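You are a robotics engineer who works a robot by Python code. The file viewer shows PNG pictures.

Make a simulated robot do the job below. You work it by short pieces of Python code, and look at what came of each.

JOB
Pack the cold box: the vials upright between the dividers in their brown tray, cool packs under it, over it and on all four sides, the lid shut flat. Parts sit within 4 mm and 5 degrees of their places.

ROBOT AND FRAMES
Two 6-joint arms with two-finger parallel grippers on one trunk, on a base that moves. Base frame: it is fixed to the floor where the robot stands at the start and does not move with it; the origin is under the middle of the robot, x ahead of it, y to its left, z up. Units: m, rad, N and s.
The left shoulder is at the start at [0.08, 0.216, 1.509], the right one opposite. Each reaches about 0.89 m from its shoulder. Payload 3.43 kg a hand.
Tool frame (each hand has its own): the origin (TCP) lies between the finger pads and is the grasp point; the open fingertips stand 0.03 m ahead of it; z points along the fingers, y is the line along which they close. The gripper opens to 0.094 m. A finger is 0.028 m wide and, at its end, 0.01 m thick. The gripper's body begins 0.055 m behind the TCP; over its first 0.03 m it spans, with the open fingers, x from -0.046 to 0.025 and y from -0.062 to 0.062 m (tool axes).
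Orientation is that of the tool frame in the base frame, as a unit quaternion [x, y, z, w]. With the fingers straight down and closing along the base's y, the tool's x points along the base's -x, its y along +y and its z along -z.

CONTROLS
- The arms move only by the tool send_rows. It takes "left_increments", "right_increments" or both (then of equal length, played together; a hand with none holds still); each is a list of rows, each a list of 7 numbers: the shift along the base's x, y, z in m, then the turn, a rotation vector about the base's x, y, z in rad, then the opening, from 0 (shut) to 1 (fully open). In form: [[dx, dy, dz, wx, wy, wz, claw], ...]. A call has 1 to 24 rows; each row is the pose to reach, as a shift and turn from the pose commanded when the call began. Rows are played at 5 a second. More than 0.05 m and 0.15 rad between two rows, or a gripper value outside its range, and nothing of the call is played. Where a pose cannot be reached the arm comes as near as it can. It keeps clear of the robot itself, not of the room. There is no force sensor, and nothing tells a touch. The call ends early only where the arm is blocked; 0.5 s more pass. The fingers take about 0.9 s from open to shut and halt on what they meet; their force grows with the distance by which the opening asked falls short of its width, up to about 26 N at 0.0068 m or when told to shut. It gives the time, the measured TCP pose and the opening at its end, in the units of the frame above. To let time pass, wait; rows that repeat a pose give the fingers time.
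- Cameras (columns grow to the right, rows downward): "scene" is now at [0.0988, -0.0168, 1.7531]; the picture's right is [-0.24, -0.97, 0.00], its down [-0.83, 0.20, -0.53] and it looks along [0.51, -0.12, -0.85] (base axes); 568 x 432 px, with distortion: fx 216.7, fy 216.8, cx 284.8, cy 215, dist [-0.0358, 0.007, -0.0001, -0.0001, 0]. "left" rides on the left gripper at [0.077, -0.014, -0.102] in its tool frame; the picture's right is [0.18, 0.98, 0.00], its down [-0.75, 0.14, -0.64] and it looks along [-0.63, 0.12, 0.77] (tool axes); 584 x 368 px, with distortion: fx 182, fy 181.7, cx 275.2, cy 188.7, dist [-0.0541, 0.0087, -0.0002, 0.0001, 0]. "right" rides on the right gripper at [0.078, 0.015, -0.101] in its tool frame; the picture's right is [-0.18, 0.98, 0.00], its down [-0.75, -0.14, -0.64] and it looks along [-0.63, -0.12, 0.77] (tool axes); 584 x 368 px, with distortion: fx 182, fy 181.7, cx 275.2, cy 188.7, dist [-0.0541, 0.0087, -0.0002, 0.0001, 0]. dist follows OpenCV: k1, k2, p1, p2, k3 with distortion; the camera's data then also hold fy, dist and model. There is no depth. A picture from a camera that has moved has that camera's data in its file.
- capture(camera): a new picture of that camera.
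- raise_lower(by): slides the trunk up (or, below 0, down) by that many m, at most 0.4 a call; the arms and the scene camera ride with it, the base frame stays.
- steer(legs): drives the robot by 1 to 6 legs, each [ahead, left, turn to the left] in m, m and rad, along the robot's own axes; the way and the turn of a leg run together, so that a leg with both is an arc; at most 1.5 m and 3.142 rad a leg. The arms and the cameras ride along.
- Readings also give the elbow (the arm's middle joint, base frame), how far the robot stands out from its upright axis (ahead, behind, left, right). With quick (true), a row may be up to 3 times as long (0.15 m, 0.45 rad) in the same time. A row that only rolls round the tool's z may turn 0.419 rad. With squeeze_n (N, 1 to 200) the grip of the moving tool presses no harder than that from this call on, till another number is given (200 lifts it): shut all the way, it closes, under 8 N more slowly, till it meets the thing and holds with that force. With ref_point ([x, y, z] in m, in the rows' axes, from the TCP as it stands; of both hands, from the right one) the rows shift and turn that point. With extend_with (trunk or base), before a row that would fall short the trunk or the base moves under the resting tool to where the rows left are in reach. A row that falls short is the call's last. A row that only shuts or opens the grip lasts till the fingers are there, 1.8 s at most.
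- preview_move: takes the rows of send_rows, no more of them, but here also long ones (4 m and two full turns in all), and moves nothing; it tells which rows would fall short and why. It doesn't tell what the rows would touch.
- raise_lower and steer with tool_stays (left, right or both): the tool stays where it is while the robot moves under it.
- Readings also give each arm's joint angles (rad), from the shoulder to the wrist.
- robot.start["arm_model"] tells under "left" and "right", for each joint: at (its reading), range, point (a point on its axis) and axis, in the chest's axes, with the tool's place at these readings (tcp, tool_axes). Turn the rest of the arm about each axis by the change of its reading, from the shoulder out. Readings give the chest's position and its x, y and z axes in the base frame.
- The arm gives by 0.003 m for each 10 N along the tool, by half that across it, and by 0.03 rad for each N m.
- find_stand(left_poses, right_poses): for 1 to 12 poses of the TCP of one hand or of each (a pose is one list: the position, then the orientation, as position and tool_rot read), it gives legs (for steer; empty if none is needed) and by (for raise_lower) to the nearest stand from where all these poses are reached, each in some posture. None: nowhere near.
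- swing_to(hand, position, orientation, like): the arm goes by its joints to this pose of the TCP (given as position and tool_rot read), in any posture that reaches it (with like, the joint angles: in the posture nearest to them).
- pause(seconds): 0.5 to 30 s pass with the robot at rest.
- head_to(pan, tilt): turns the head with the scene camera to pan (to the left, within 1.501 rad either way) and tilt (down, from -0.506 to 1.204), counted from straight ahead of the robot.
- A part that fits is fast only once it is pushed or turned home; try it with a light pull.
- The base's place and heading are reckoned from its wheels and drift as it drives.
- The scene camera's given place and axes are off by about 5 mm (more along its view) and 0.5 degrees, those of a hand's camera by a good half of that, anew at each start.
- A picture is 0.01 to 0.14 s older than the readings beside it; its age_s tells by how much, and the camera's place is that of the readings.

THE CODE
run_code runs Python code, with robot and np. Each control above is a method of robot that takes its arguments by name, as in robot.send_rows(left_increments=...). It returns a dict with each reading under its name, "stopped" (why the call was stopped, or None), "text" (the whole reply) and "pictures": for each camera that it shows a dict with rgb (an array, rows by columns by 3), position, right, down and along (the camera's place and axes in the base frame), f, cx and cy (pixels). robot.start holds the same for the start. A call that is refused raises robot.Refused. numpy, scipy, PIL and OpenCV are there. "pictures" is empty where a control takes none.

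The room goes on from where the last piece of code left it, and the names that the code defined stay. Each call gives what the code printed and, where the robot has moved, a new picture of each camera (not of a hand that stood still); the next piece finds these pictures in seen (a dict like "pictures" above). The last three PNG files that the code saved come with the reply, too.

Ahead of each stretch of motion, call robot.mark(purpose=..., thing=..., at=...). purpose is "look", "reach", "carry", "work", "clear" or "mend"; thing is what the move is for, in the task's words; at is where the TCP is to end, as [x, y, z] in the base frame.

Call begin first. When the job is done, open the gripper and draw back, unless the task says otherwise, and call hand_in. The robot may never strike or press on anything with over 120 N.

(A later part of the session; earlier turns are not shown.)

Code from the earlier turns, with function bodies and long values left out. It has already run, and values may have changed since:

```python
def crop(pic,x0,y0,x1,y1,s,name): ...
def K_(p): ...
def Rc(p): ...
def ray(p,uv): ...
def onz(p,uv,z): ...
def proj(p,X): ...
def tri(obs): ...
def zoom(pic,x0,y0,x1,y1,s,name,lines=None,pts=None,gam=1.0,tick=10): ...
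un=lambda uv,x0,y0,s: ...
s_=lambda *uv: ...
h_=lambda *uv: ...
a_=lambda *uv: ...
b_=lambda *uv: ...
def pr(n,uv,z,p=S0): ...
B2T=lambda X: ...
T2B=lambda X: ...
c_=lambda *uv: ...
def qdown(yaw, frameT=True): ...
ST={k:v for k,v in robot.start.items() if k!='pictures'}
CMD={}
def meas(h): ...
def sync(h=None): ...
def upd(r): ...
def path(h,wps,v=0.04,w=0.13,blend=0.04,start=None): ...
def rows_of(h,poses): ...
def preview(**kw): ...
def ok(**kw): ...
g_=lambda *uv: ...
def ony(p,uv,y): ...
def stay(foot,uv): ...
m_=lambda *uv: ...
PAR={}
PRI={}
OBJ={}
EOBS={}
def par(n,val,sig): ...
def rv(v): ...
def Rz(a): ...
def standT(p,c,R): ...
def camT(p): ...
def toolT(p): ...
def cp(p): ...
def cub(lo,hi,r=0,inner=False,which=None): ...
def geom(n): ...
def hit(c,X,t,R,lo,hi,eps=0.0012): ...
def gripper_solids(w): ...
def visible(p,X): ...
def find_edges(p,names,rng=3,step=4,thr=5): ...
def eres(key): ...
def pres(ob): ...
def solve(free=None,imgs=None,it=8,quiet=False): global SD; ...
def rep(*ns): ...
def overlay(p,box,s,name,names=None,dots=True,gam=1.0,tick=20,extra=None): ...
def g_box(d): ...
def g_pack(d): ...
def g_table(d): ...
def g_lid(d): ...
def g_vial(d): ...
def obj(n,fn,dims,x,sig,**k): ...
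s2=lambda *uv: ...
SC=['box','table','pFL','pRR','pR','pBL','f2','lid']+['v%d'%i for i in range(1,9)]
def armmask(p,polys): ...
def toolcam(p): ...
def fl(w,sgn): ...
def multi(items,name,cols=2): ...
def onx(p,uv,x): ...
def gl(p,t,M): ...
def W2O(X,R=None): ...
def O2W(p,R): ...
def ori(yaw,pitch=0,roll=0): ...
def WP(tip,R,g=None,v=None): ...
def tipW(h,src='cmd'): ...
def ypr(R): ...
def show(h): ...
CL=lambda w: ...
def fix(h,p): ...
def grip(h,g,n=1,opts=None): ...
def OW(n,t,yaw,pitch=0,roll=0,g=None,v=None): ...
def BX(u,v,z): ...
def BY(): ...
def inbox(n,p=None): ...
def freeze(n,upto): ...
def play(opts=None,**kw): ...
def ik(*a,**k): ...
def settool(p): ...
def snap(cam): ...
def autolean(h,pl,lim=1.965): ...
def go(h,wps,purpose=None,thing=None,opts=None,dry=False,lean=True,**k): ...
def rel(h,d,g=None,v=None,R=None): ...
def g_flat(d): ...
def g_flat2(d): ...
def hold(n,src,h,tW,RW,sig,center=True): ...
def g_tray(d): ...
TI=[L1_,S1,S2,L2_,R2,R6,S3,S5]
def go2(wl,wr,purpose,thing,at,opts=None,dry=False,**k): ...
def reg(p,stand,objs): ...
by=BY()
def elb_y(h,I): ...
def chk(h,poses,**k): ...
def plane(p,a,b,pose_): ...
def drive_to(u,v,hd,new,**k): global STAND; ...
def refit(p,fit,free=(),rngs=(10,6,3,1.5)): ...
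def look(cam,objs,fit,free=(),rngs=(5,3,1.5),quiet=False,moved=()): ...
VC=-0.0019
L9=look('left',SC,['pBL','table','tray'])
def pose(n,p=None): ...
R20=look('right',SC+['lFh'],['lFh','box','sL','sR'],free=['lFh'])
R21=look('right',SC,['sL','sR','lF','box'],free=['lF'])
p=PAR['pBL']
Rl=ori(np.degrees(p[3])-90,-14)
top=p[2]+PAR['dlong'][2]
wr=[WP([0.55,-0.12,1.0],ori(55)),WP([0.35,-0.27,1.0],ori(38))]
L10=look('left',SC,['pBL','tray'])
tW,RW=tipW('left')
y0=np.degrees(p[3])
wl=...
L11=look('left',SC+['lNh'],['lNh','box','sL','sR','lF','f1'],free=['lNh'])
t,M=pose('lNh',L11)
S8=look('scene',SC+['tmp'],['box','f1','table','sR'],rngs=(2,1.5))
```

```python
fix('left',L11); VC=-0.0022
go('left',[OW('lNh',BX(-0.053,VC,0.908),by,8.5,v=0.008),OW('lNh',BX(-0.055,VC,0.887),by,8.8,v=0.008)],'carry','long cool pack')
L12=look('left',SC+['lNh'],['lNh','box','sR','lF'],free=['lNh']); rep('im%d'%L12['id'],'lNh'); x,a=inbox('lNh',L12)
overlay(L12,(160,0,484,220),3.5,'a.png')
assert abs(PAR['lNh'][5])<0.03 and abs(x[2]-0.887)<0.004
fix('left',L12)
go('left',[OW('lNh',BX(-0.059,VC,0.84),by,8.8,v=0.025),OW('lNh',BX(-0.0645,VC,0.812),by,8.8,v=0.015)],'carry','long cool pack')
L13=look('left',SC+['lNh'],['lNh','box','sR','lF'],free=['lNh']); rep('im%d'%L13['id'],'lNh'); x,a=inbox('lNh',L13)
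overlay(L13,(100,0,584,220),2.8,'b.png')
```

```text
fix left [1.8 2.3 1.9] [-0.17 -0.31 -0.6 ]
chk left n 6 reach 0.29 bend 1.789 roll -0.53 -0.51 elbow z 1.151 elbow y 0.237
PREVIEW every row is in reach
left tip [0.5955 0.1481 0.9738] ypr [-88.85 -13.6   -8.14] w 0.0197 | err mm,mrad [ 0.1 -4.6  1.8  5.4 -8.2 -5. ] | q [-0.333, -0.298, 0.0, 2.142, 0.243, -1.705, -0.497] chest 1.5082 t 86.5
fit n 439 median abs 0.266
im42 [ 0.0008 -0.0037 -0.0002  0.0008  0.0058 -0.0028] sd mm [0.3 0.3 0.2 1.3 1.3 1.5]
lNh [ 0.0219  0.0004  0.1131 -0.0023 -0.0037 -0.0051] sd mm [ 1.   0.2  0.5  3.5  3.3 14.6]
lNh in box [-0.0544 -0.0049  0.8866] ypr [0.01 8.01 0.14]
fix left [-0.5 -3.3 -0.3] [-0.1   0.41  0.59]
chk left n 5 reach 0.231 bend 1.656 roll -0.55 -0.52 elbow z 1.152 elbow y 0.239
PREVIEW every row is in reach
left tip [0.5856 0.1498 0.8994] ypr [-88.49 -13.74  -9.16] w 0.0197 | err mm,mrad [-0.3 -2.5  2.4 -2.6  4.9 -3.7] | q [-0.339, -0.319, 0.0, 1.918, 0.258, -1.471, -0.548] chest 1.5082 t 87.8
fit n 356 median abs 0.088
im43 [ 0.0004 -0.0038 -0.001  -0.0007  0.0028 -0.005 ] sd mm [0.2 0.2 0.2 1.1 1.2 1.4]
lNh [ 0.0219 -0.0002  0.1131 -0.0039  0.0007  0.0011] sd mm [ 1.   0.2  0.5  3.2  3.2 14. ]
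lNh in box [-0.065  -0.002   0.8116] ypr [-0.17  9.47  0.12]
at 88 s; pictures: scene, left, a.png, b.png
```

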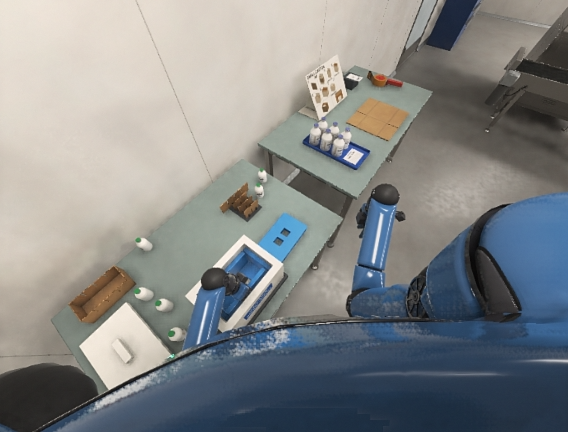

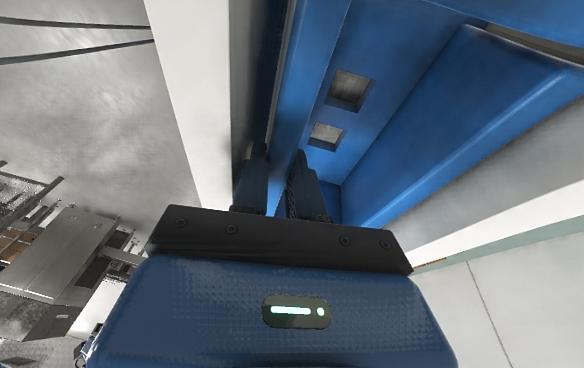

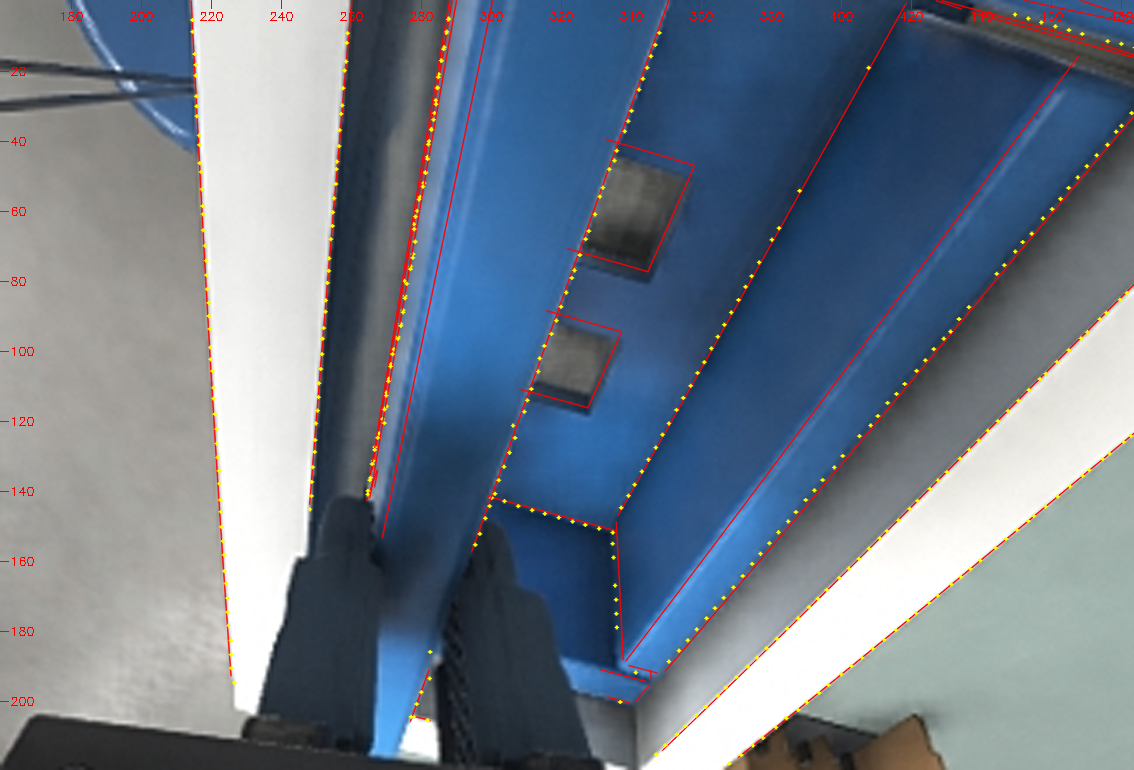

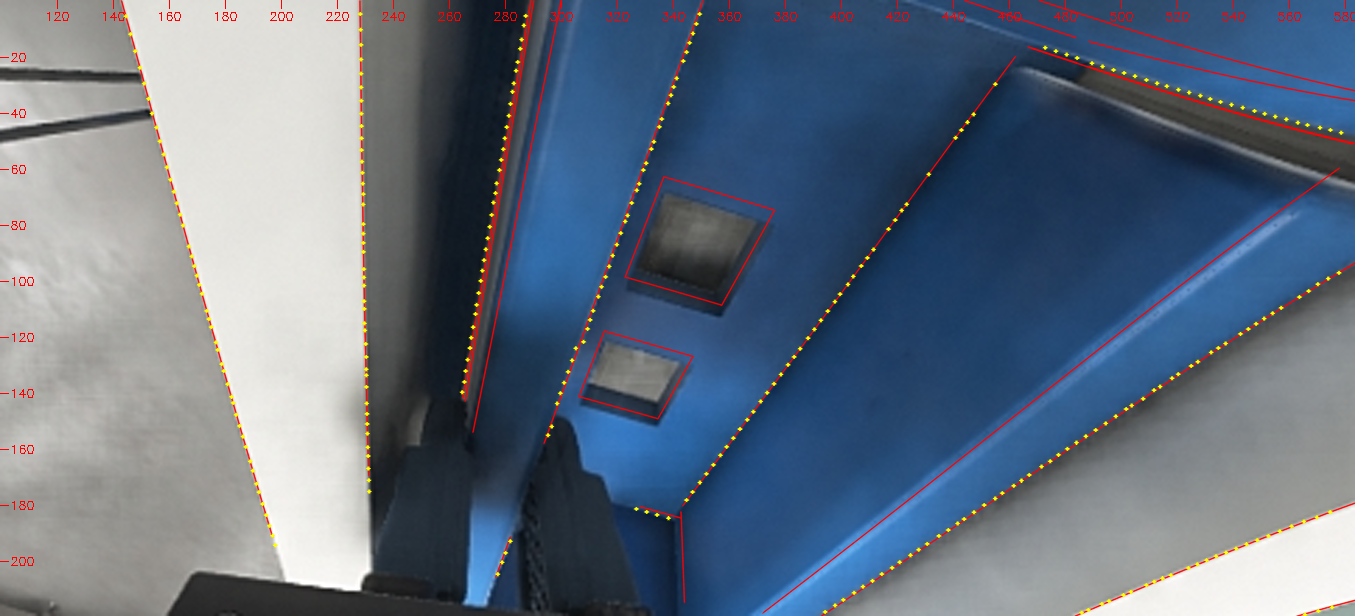

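```python
fix('left',L13)
go('left',[OW('lNh',BX(-0.066,-0.002,0.806),by,9.0,v=0.006),OW('lNh',BX(-0.066,-0.002,0.8003),by,9.0,v=0.005)],'carry','long cool pack')
robot.mark(purpose='clear',thing='long cool pack',at=[float(x) for x in CMD['left'][0]+[0,0,0.08]])
grip('left',CL(0.0245))
go('left',[rel('left',[0,0,0.024],None,0.008),rel('left',[0.005,0,0.06],None,0.025),WP(BX(0.065,0.01,1.0),ori(-15,-3,0),CL(0.05))],'clear','long cool pack')
obj('lN',g_pack,'dlong',np.r_[BX(-0.0655,-0.001,0.7986),PAR['box'][3],0,0],[.004,.003,.001,.03,0,0]); SC.append('lN')
L14=look('left',SC,['sL','sR','lF','lN','box','f1'],free=['lF','lN','sL','sR']); 
for n in ['sL','sR','lF','lN']: inbox(n)
overlay(L14,(60,0,504,200),3.3,'a.png'); zoom(L14,60,0,504,200,3.3,'b.png',gam=0.7)
```

```text
fix left [ 0.6  0.6 -0.6] [-0.06 -0.22 -0.42]
chk left n 4 reach 0.222 bend 1.456 roll -0.56 -0.56 elbow z 1.153 elbow y 0.241
PREVIEW every row is in reach
left tip [0.5847 0.1489 0.8882] ypr [-88.37 -13.68  -8.85] w 0.0197 | err mm,mrad [-0.2 -4.1  3.   4.7  0.9 -0.8] | q [-0.353, -0.323, 0.0, 1.89, 0.251, -1.435, -0.539] chest 1.5082 t 89.1
left tip [0.5844 0.1486 0.888 ] ypr [-88.37 -13.68  -8.85] w 0.0246 | err mm,mrad [-0.5 -4.4  2.8  4.7  0.9 -0.8] | q [-0.354, -0.323, 0.0, 1.888, 0.251, -1.433, -0.538] chest 1.5082 t 90.2
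chk left n 16 reach 0.226 bend 1.932 roll -0.56 0.62 elbow z 1.144 elbow y 0.215
PREVIEW every row is in reach
left tip [0.7017 0.1636 1.0027] ypr [-14.95  -3.08   0.09] w 0.0498 | err mm,mrad [-1.3 -1.8  2.7  1.2 -1.8  0.9] | q [-0.22, -0.089, 0.0, 2.07, -0.037, -1.939, 0.632] chest 1.5082 t 93.9
fit n 476 median abs 0.209
sL in box [-0.0005  0.1155  0.7991] ypr [90.53  0.    0.  ]
sR in box [ 0.0002 -0.1184  0.7988] ypr [89.74  0.    0.  ]
lF in box [ 0.0686 -0.0031  0.7987] ypr [1.91 0.   0.  ]
lN in box [-0.0655 -0.001   0.7986] ypr [0. 0. 0.]
at 94 s; pictures: scene, left, a.png, b.png
```

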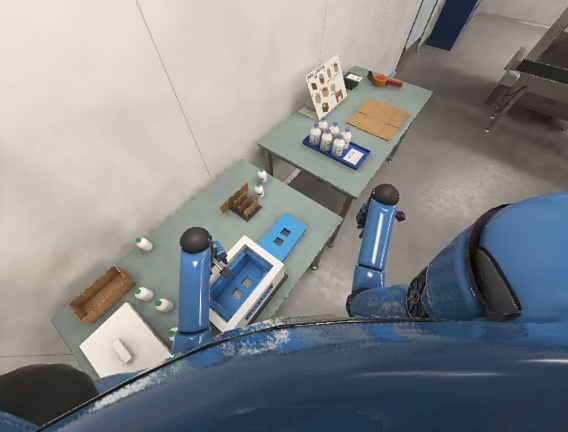

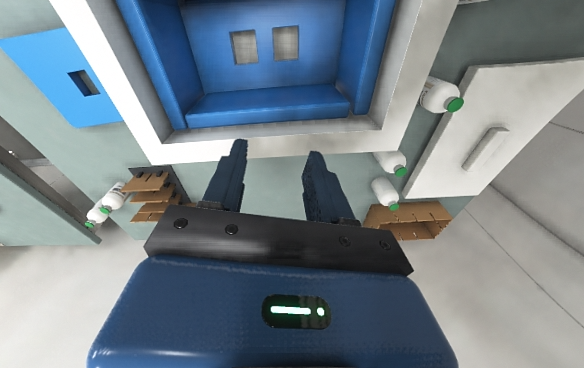

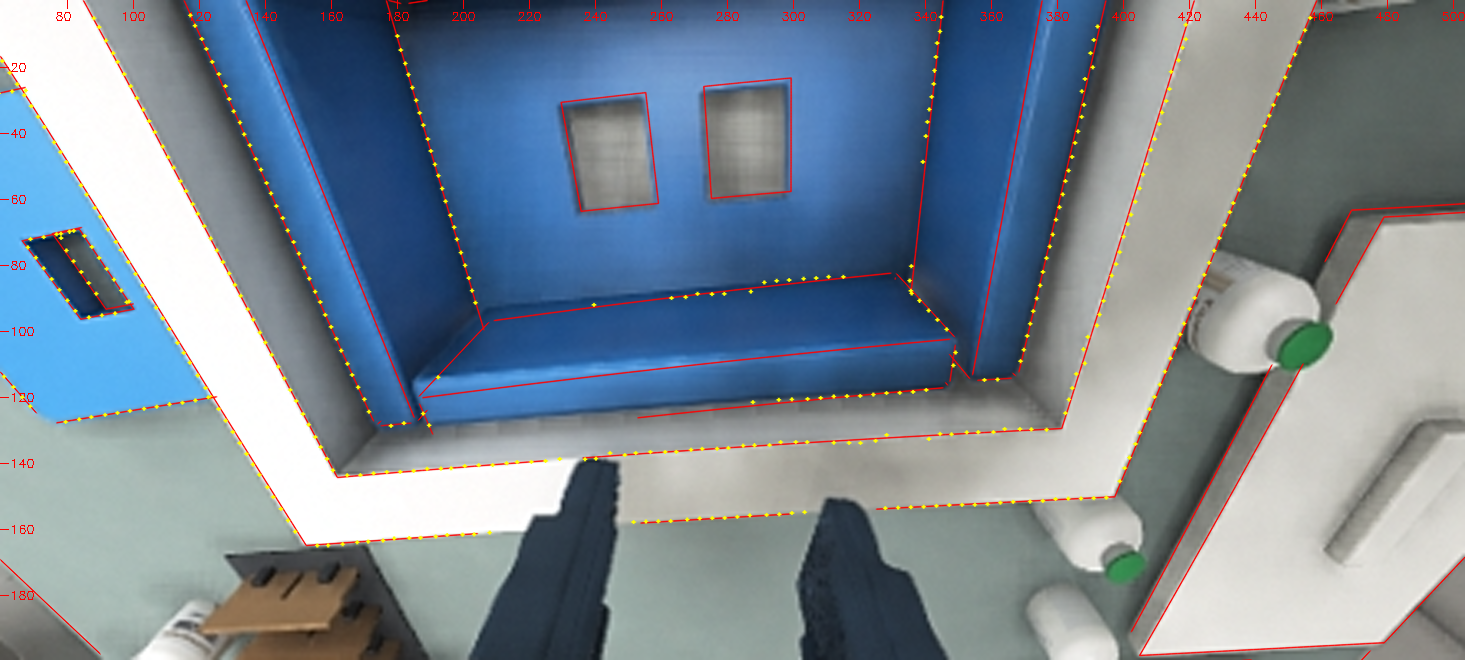

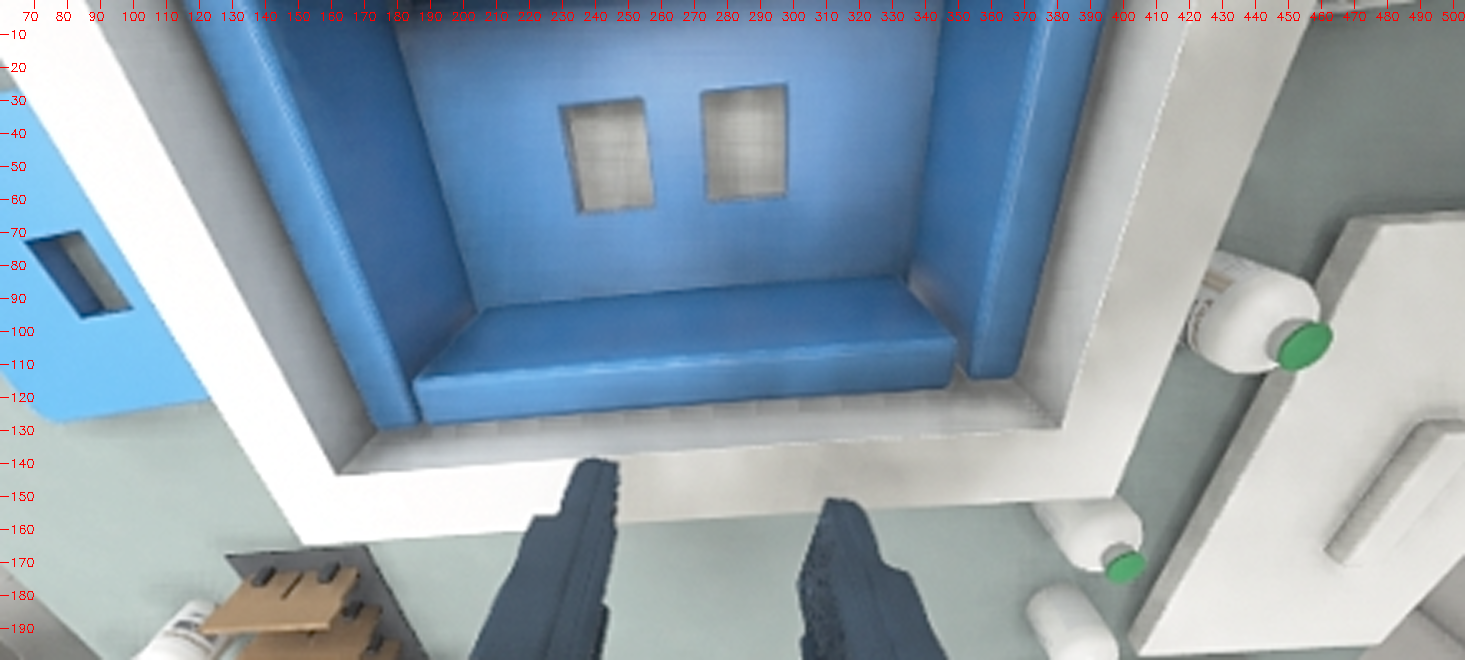

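```python
def tobox(X):
    b=PAR['box']; return Rz(-b[3])@(np.array(X)-np.r_[b[:2],0])
PAR['lF'][:]=np.r_[BX(0.065,-0.003,0.7986),PAR['box'][3],0,0]; PRI['lF']=(PAR['lF'].copy(),np.array([.001,.004,.001,.003,0,0]))
for rng in (3,1.5):
    for p_ in (R21,L11,L12,L13,L14): find_edges(p_,['lF','sR','sL'],rng=rng,thr=3)
    solve(free=['lF','sL','sR']+['im%d'%p_['id'] for p_ in (R21,L11,L12,L13,L14)])
for n in ['sL','sR','lF']: inbox(n)
q=cp(L14); e_=lambda *uv:un(uv,60,0,3.3)
for uv in [(414,385),(420,418),(955,345),(951,383),(968,373),(1022,372),(372,425),(416,424)]: print(uv,tobox(onz(q,e_(*uv),0.897)))
S9=look('scene',SC,['box','f1','table','lN'],free=['lN'],rngs=(1.5,1)); inbox('lN')
overlay(S9,(200,230,290,330),10,'a.png',names=['lN','sR','lF','box'],dots=False); overlay(L14,(140,60,404,150),5.5,'b.png')
```

```text
fit n 2590 median abs 0.2
fit n 2570 median abs 0.19
sL in box [-0.0014  0.1146  0.7998] ypr [90.28  0.    0.  ]
sR in box [ 0.0015 -0.1176  0.8002] ypr [89.56  0.    0.  ]
lF in box [ 0.0655 -0.0031  0.7994] ypr [-0.1  0.   0. ]
(414, 385) [ 0.0585 -0.1055  0.897 ]
(420, 418) [ 0.0717 -0.1084  0.897 ]
(955, 345) [0.0591 0.0995 0.897 ]
(951, 383) [0.0733 0.1006 0.897 ]
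(968, 373) [0.0698 0.1064 0.897 ]
(1022, 372) [0.0706 0.1269 0.897 ]
(372, 425) [ 0.0728 -0.1296  0.897 ]
(416, 424) [ 0.0741 -0.1111  0.897 ]
fit n 265 median abs 0.284
lN in box [-0.0672 -0.001   0.7986] ypr [-0.5  0.   0. ]
at 94 s; pictures: a.png, b.png
```

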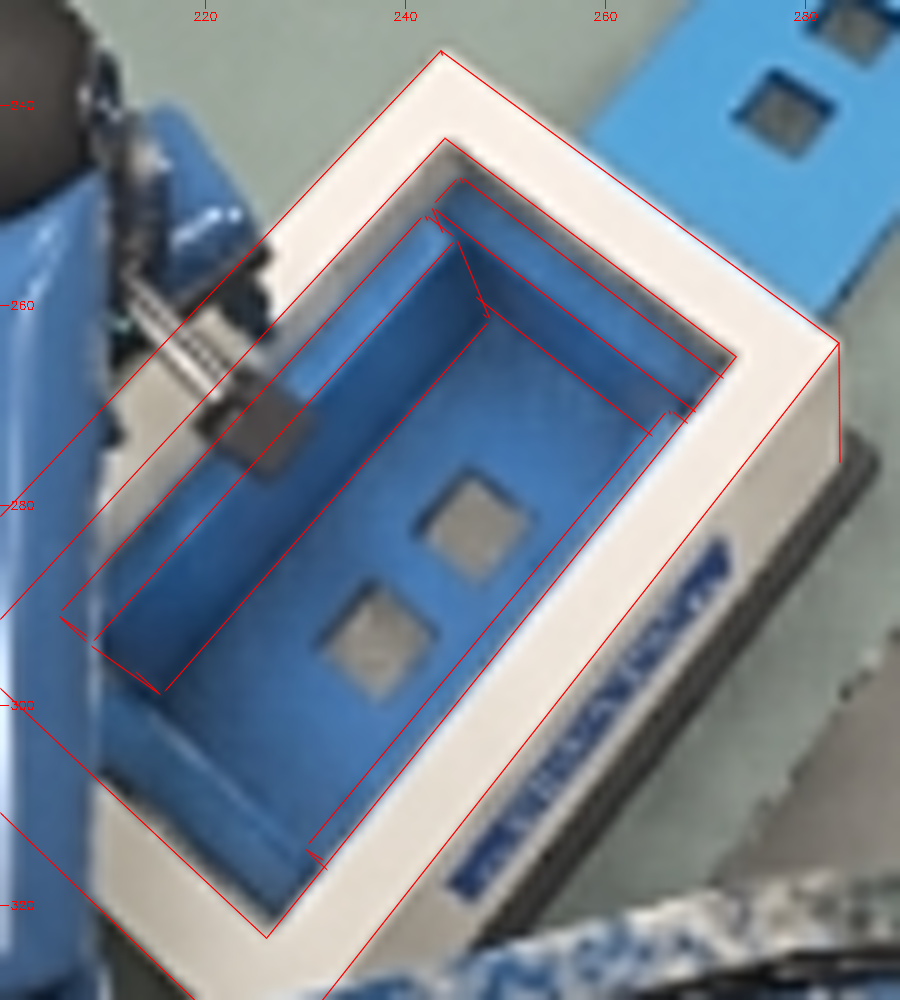

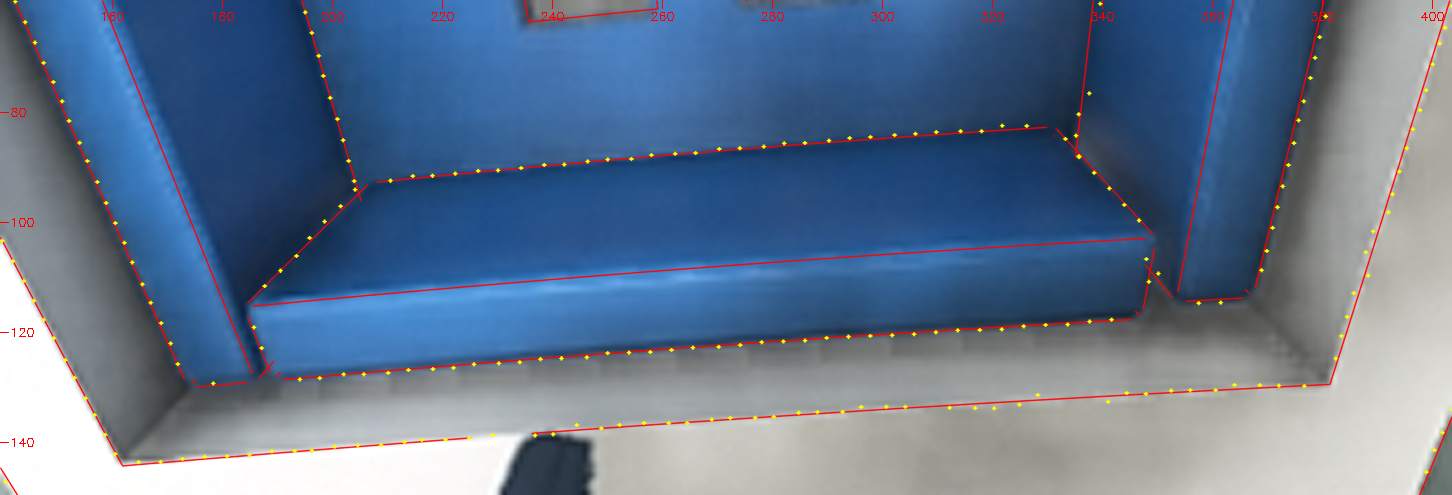

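```python
fix('left',L14); R_=ori(by)
go('left',[WP(BX(0.058,0.005,0.94),R_,0.0,0.025),WP(BX(0.058,0.005,0.912),R_,0.0,0.015)],'work','long cool pack')
L15=look('left',SC,['sL','sR','lF','box']); fix('left',L15); print(tobox(tipW('left')[0]))
go('left',[WP(BX(0.059,0.005,0.8988),R_,None,0.005)],'work','long cool pack')
go('left',[WP(BX(0.059,0.0100,0.8988),R_,None,0.002),WP(BX(0.059,0.0100,0.8988),R_),WP(BX(0.059,0.0095,0.906),R_,None,0.005),WP(BX(0.06,0.012,0.97),R_,CL(0.05),0.03)],'work','long cool pack')
L16=look('left',SC,['sL','sR','lF','box','f1'],free=['lF'],moved=['lF'],rngs=(4,3,1.5)); inbox('lF')
overlay(L16,(110,40,454,170),4.3,'a.png')
```

```text
fix left [-0.2  1.4  0.6] [-0.26 -0.27 -0.14]
chk left n 6 reach 0.201 bend 1.898 roll 0.67 0.89 elbow z 1.144 elbow y 0.215
PREVIEW every row is in reach
left tip [0.6945 0.1573 0.9119] ypr [0.13 0.41 0.4 ] w 0.0 | err mm,mrad [-1.5 -3.1 -0.1  6.9  7.2  7.2] | q [-0.222, -0.091, 0.0, 1.791, 0.002, -1.707, 0.911] chest 1.5082 t 95.4
fit n 478 median abs 0.239
fix left [ 0.4 -1.5 -0.9] [0.4  0.36 0.49]
[0.0585 0.0035 0.9111]
chk left n 4 reach 0.191 bend 1.694 roll 0.89 0.9 elbow z 1.144 elbow y 0.214
PREVIEW every row is in reach
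left tip [0.6965 0.1564 0.9084] ypr [-0.46 -0.15 -0.21] w 0.0 | err mm,mrad [-0.5 -4.1  9.6 -3.6 -2.6 -3. ] | q [-0.218, -0.094, 0.0, 1.775, 0.002, -1.677, 0.899] chest 1.5091 t 96.4
chk left n 8 reach 0.19 bend 1.876 roll 0.87 0.89 elbow z 1.145 elbow y 0.215
PREVIEW every row is in reach
left tip [0.6966 0.1662 0.9727] ypr [-0.57 -0.17 -0.32] w 0.0499 | err mm,mrad [-1.5 -1.3  2.7 -5.6 -2.9 -5. ] | q [-0.201, -0.098, 0.0, 1.984, 0.003, -1.88, 0.881] chest 1.5082 t 98.5
fit n 530 median abs 0.248
lF in box [0.0656 0.0002 0.7994] ypr [-0.08  0.    0.  ]
at 99 s; pictures: scene, left, a.png
```

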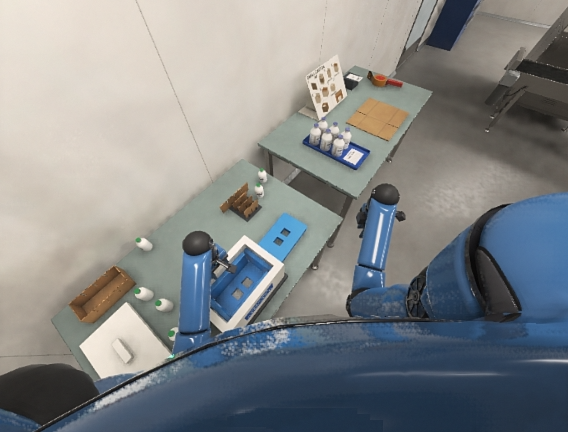

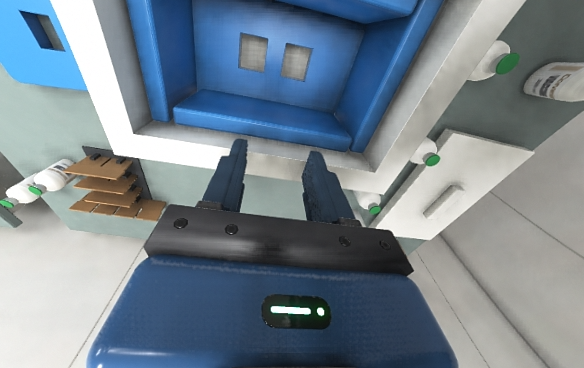

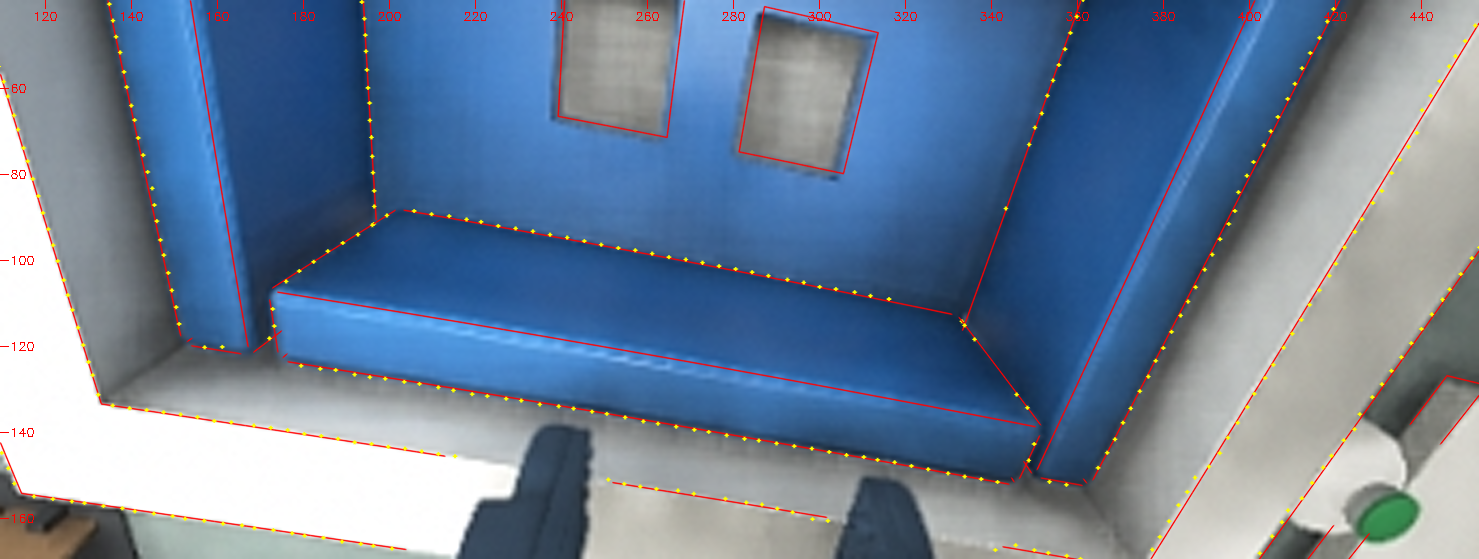

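```python
def fl2(w):
    L=[]
    for sgn in (1,-1):
        h=sgn*w/2
        for z,c in ((0.03,(255,255,0)),(0.035,(255,0,0)),(0.04,(0,255,0))): L.append(([0.0133,h,z],[0.0133,h+sgn*0.01,z],c))
        L.append(([0.0133,h,0.04],[0.0133,h,-0.02],(255,0,255)))
    return L
k=lambda p:dict(lines=fl2(p['w']),gam=0.6)
multi([(toolcam(p_),(225,120,335,190),6,k(p_)) for p_ in (L15,L13,L16,R20)],'a.png',2)
overlay(L15,(60,0,584,260),2.7,'b.png')
print(toolT(L15)[0],L15['tcp_r'])
```

```text
[0.6966 0.1587 0.9411] [ 0.7082 -0.0711  0.9419]
at 99 s; pictures: a.png, b.png
```

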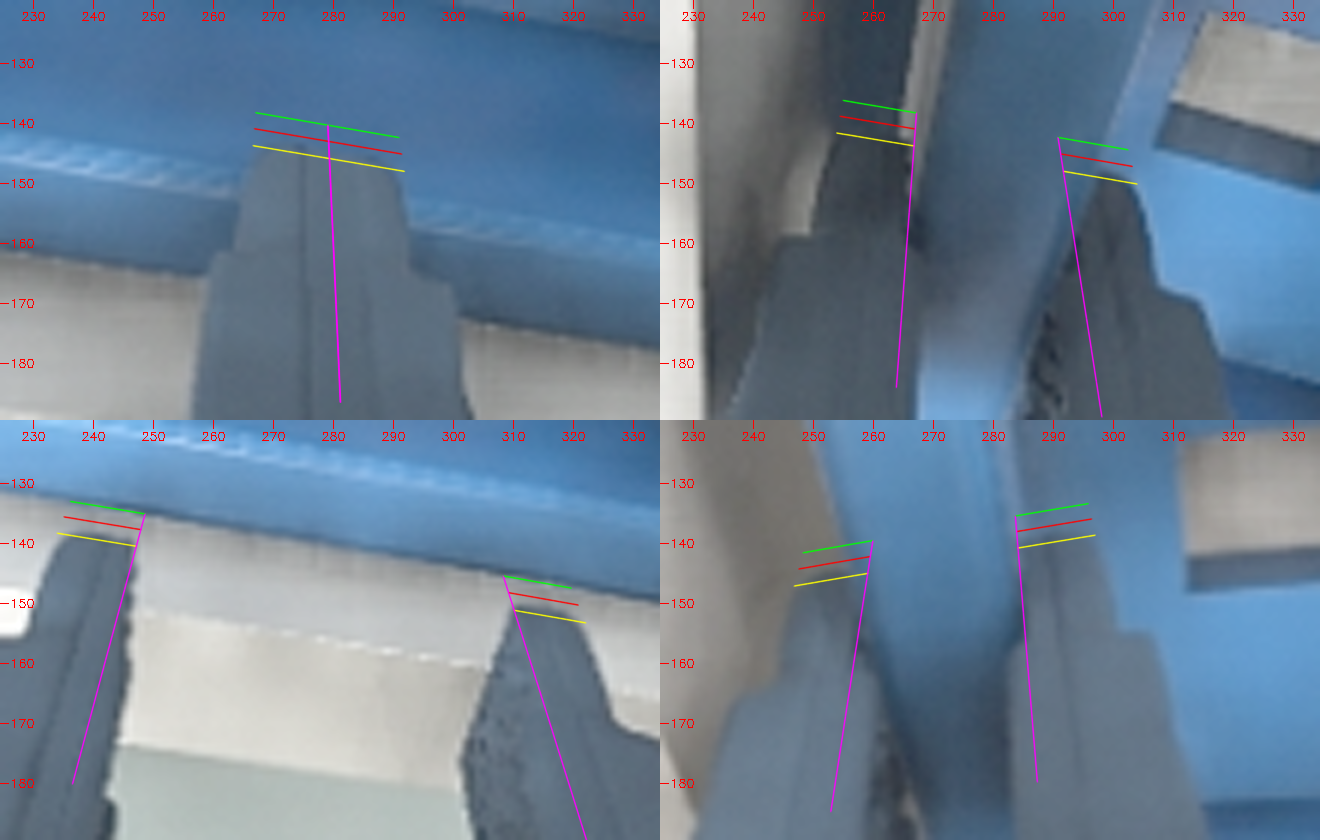

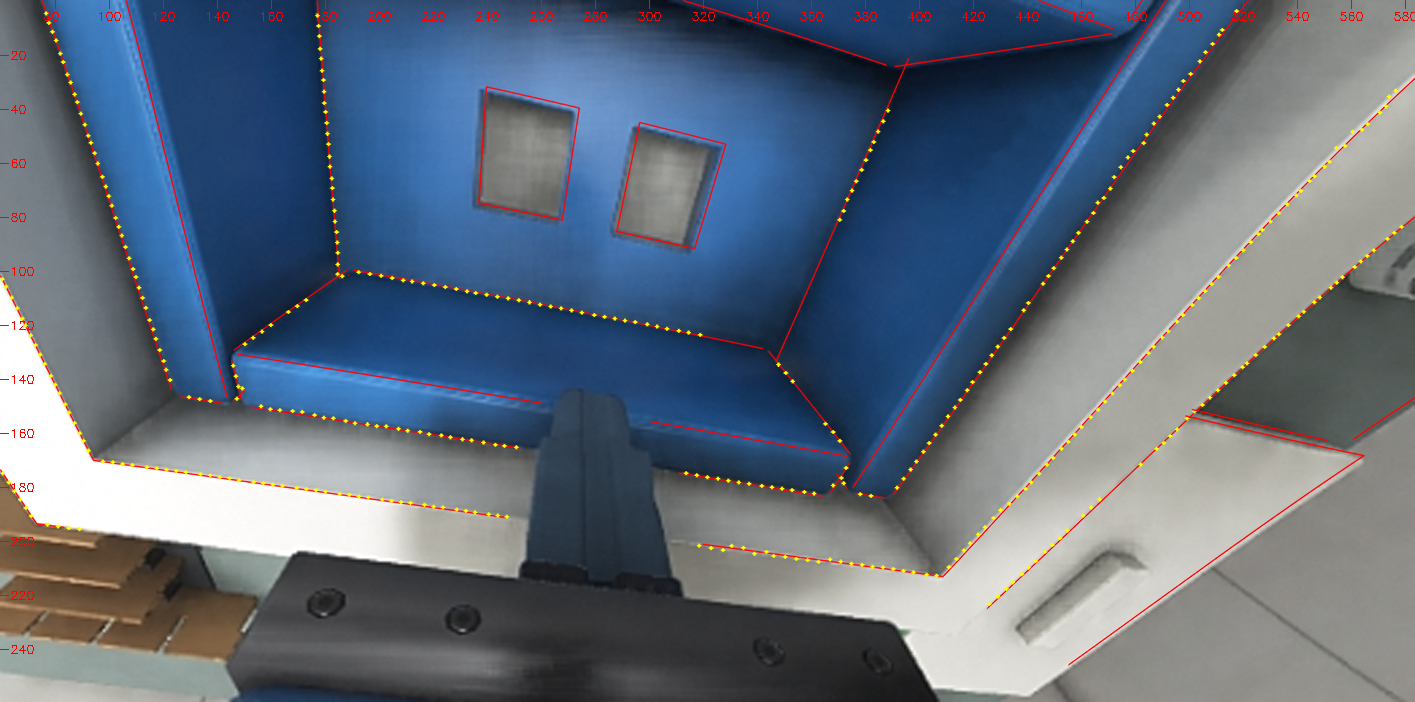

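```python
def trunk(by_,purpose=None,thing=None,h='left',**k):
    if purpose: robot.mark(purpose=purpose,thing=thing,at=[float(x) for x in CMD[h][0]+[0,0,by_]])
    z0=ST['chest position'][2]; r=upd(robot.raise_lower(by=float(by_),**k)); dz=ST['chest position'][2]-z0
    print('trunk',round(dz,4),r['stopped'],'t',ST['t'])
    for hh in CMD:
        if k.get('tool_stays') not in (hh,'both'): CMD[hh]=(CMD[hh][0]+[0,0,by_ if abs(dz-by_)<0.004 else dz],CMD[hh][1])
        show(hh)
fix('left',L16)
tr=PAR['tray']; Rt=ori(np.degrees(tr[3])-90)
go('left',[WP([0.88,0.33,1.03],ori(-45)),WP([tr[0],tr[1],1.09],Rt)],'reach','brown tray')
L17=look('left',SC,['tray','table','lid','box'],rngs=(4,2.5,1.5))
trunk(-0.235,'reach','brown tray')
L18=look('left',SC,['tray','table','lid'],rngs=(5,3,1.5)); rep('im%d'%L18['id'])
overlay(L17,(100,0,484,220),3.5,'a.png'); overlay(L18,(100,0,484,230),3.8,'b.png'); zoom(L18,150,0,420,230,5,'c.png',gam=0.7)
```

```text
fix left [-0.   0.6  0.7] [-0.42  0.02 -0.7 ]
lean deg [0.  0.  0.  0.9 2.3 3.7 4.6 5.  5.  4.4 3.  1.  0.  0.  0.  0. ]
chk left n 16 reach 0.037 bend 1.965 roll -1.77 0.72 elbow z 1.144 elbow y 0.215
PREVIEW every row is in reach
left tip [1.105  0.5297 1.0913] ypr [-89.48  -0.18   0.44] w 0.0499 | err mm,mrad [ 1.5 -6.4  1.3 -3.  -7.7  9.4] | q [0.885, 0.852, 0.0, 0.925, 0.005, -1.768, -1.759] chest 1.5081 t 102.8
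fit n 333 median abs 0.347
trunk -0.2335 None t 106.1
left tip [1.1063 0.5315 0.858 ] ypr [-89.48   0.01   0.57] w 0.0499 | err mm,mrad [  2.8  -4.6   3.    0.2 -10.    9.4] | q [0.883, 0.855, 0.0, 0.923, 0.003, -1.768, -1.759] chest 1.2746 t 106.1
right tip [ 0.3529 -0.2675  0.7664] ypr [37.52  0.45  0.08] w 0.03 | err mm,mrad [ 2.9  2.5  1.4 -3.8  7.  -8.3] | q [0.524, 0.066, 0.0, 1.899, -0.009, -1.963, -1.869] chest 1.2746 t 106.1
fit n 202 median abs 0.273
im49 [ 0.0014 -0.0053  0.0004 -0.002   0.0053 -0.0026] sd mm [0.3 0.4 0.3 2.3 1.5 1. ]
at 106 s; pictures: scene, right, left, a.png, b.png, c.png
```

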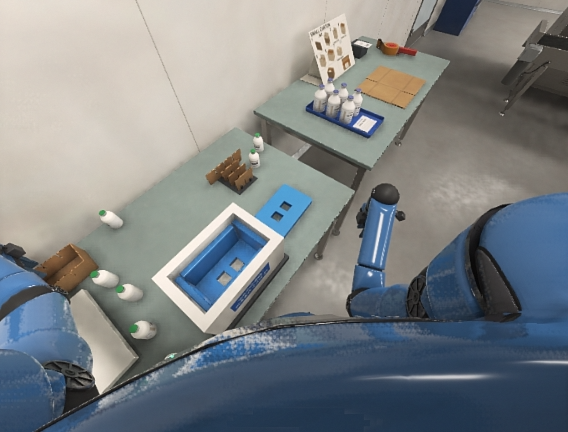

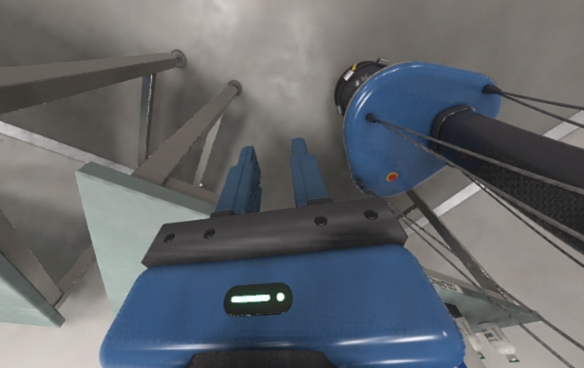

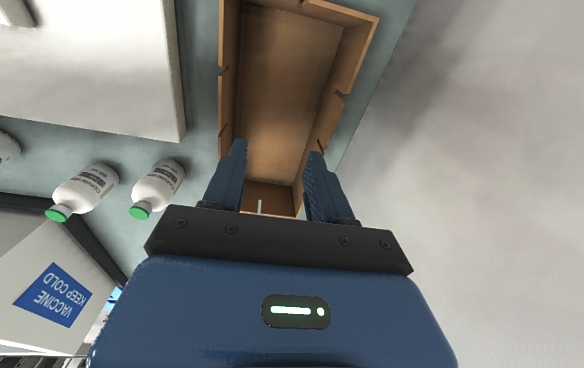

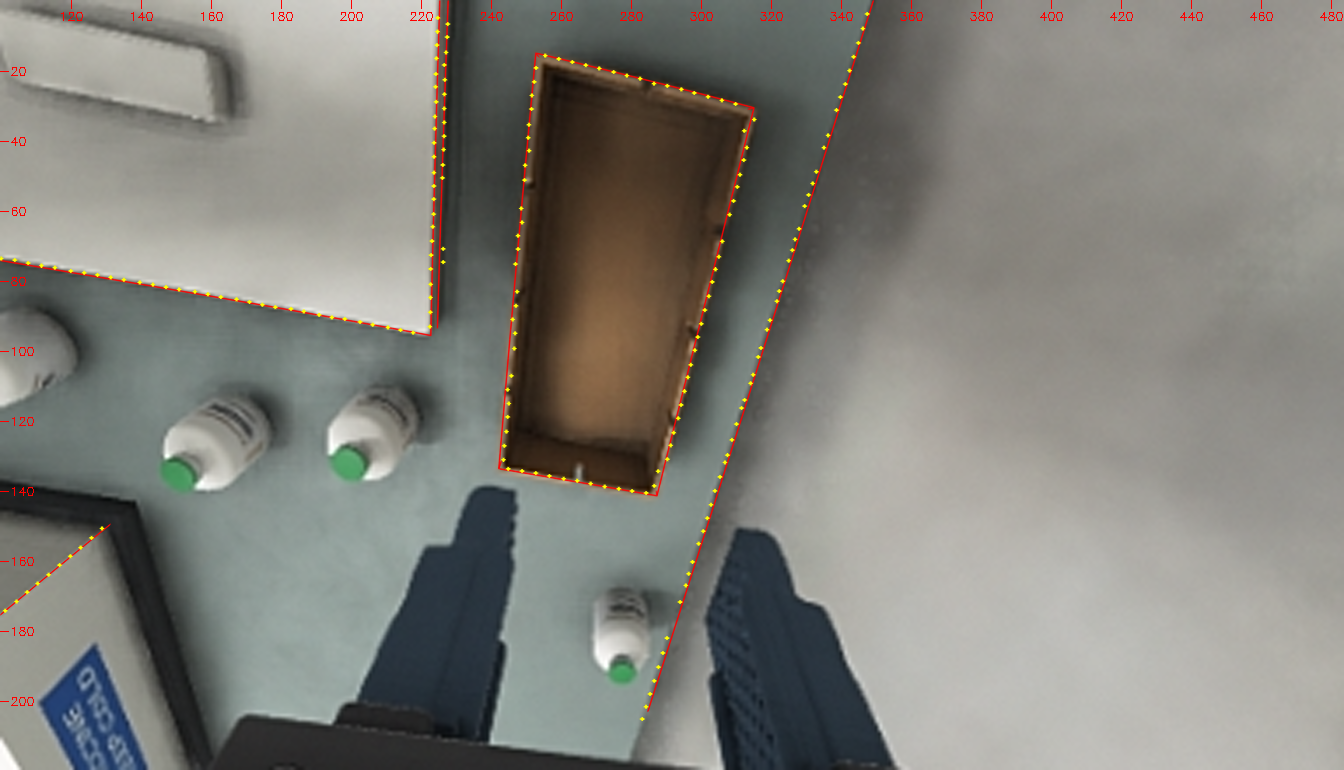

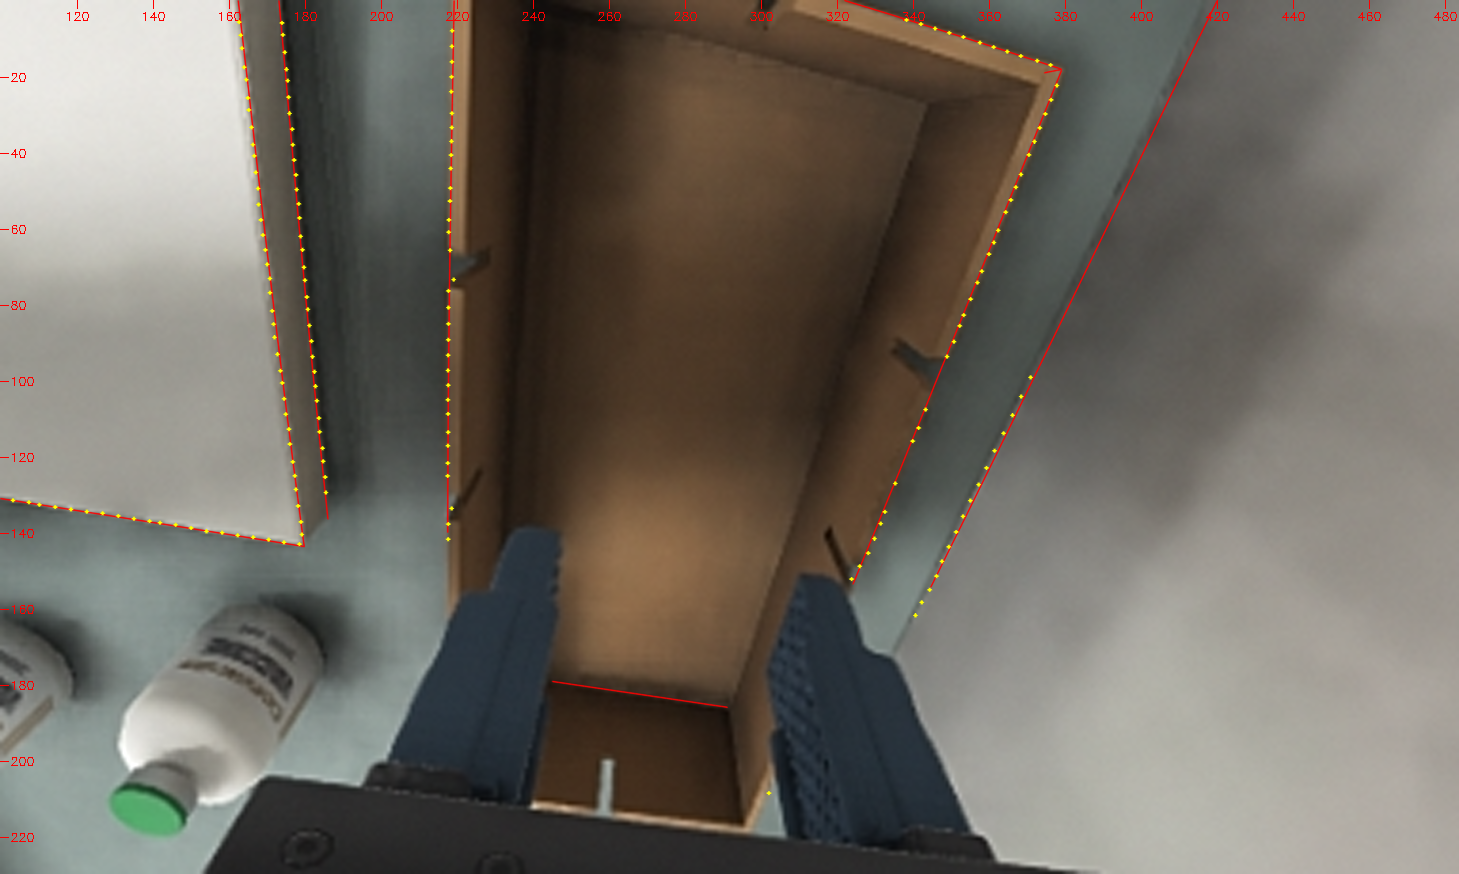

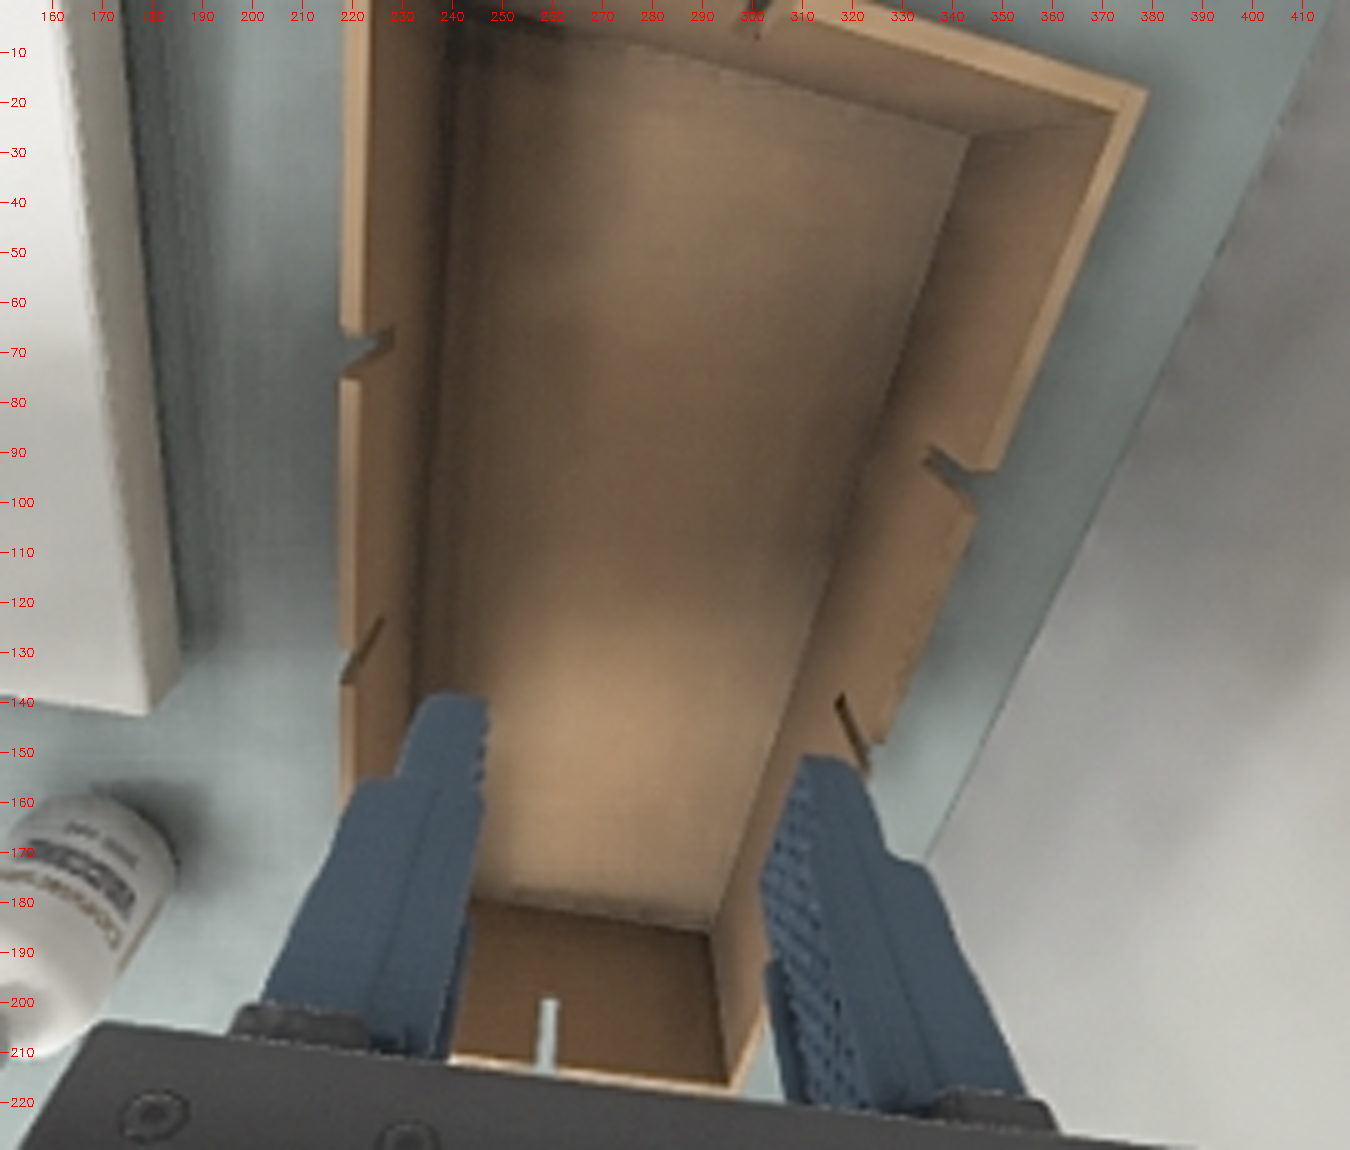

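```python
def g_tray2(d):
    a,b,h,t,fl=d[:5]
    E=cub([-a,-b,0],[a,b,h],0.0002)+cub([-a+t,-b+t,fl],[a-t,b-t,h],which=['top'])+cub([-a+t,-b+t,fl],[a-t,b-t,h],which=['bot'])
    S=[([-a,-b,0],[-a+t,b,h]),([a-t,-b,0],[a,b,h]),([-a,-b,0],[a,-b+t,h]),([-a,b-t,0],[a,b,h]),([-a,-b,0],[a,b,fl])]
    return E,S
par('dtray',np.r_[PAR['dtray'][:3],0.003,0.003],[.003,.003,.004,.001,.0005]); OBJ['tray']['fn']=g_tray2
for p_ in TI: EOBS.pop((p_['id'],'tray'),None)
def gripper_solids(w):
    h=w/2
    return [([-0.015,h-0.001,-0.06],[0.015,h+0.016,0.011]),([-0.015,-h-0.016,-0.06],[0.015,-h+0.001,0.011]),([-0.013,h-0.001,0],[0.013,h+0.011,0.032]),([-0.013,-h-0.011,0],[0.013,-h+0.001,0.032]),([-0.04,-0.049,-0.2],[0.0205,0.049,-0.0495])]
TP=[L9,L10,L17,L18]
for rng in (1.5,1.2,1):
    for p_ in TP: find_edges(p_,['tray'],rng=rng,step=3,thr=3)
    solve(free=['tray','dtray']+['im%d'%p_['id'] for p_ in TP],imgs=[p_['id'] for p_ in TP])
rep('tray','dtray',*['im%d'%p_['id'] for p_ in TP])
q=cp(L18); t,M=pose('tray'); top=t[2]+PAR['dtray'][2]; w_=lambda *uv:un(uv,150,0,5)
for uv in [(341,331),(362,333),(340,376),(361,378),(341,650),(357,651),(341,683),(357,682),(975,471),(997,470),(962,508),(976,512),(870,742),(884,741),(541,1073),(556,1075)]: print(uv,(onz(q,w_(*uv),top)-t)@M)
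d=ray(q,w_(550,999)); yy=t[1]-PAR['dtray'][1]+0.0015; print('end slot bottom',ony(q,w_(541,999),yy)-t,ony(q,w_(558,1000),yy)-t)
overlay(L18,(190,0,400,230),5,'a.png',gam=0.7)
```

```text
fit n 1885 median abs 0.169
fit n 1852 median abs 0.157
fit n 1822 median abs 0.153
tray [ 1.1039  0.5354  0.7507 -0.0035  0.      0.    ] sd mm [0.2 0.3 0.4 1.2 0.  0. ]
dtray [0.0532 0.1047 0.0701 0.003  0.0038] sd mm [0.1 0.1 0.2 0.1 0.3]
im34 [ 0.0031 -0.004   0.0009 -0.0037  0.0008 -0.0002] sd mm [0.2 0.5 0.3 1.5 0.8 0.7]
im39 [ 0.0033 -0.004   0.0003 -0.0024  0.0021 -0.0006] sd mm [0.2 0.5 0.4 1.7 1.  1.1]
im48 [ 0.0028 -0.0021 -0.0017  0.0019  0.0001  0.0039] sd mm [0.4 0.6 0.5 1.1 0.9 0.7]
im49 [ 0.002  -0.0043  0.     -0.002   0.0025  0.0004] sd mm [0.4 0.4 0.3 1.4 1.5 1.2]
(341, 331) [-0.0531  0.0543  0.0701]
(362, 333) [-0.05    0.0546  0.0701]
(340, 376) [-0.0532  0.0481  0.0701]
(361, 378) [-0.05    0.0484  0.0701]
(341, 650) [-0.0527  0.003   0.0701]
(357, 651) [-0.0497  0.0034  0.0701]
(341, 683) [-0.0526 -0.0035  0.0701]
(357, 682) [-0.0497 -0.0028  0.0701]
(975, 471) [0.0499 0.0544 0.0701]
(997, 470) [0.0534 0.0554 0.0701]
(962, 508) [0.0501 0.0485 0.0701]
(976, 512) [0.0528 0.0484 0.0701]
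(870, 742) [0.0504 0.0035 0.0701]
(884, 741) [0.0531 0.0043 0.0701]
(541, 1073) [-0.0007 -0.1052  0.0701]
(556, 1075) [ 0.0033 -0.1053  0.0701]
end slot bottom [-0.0029 -0.1032  0.0439] [ 0.002  -0.1032  0.0434]
at 106 s; pictures: a.png
```

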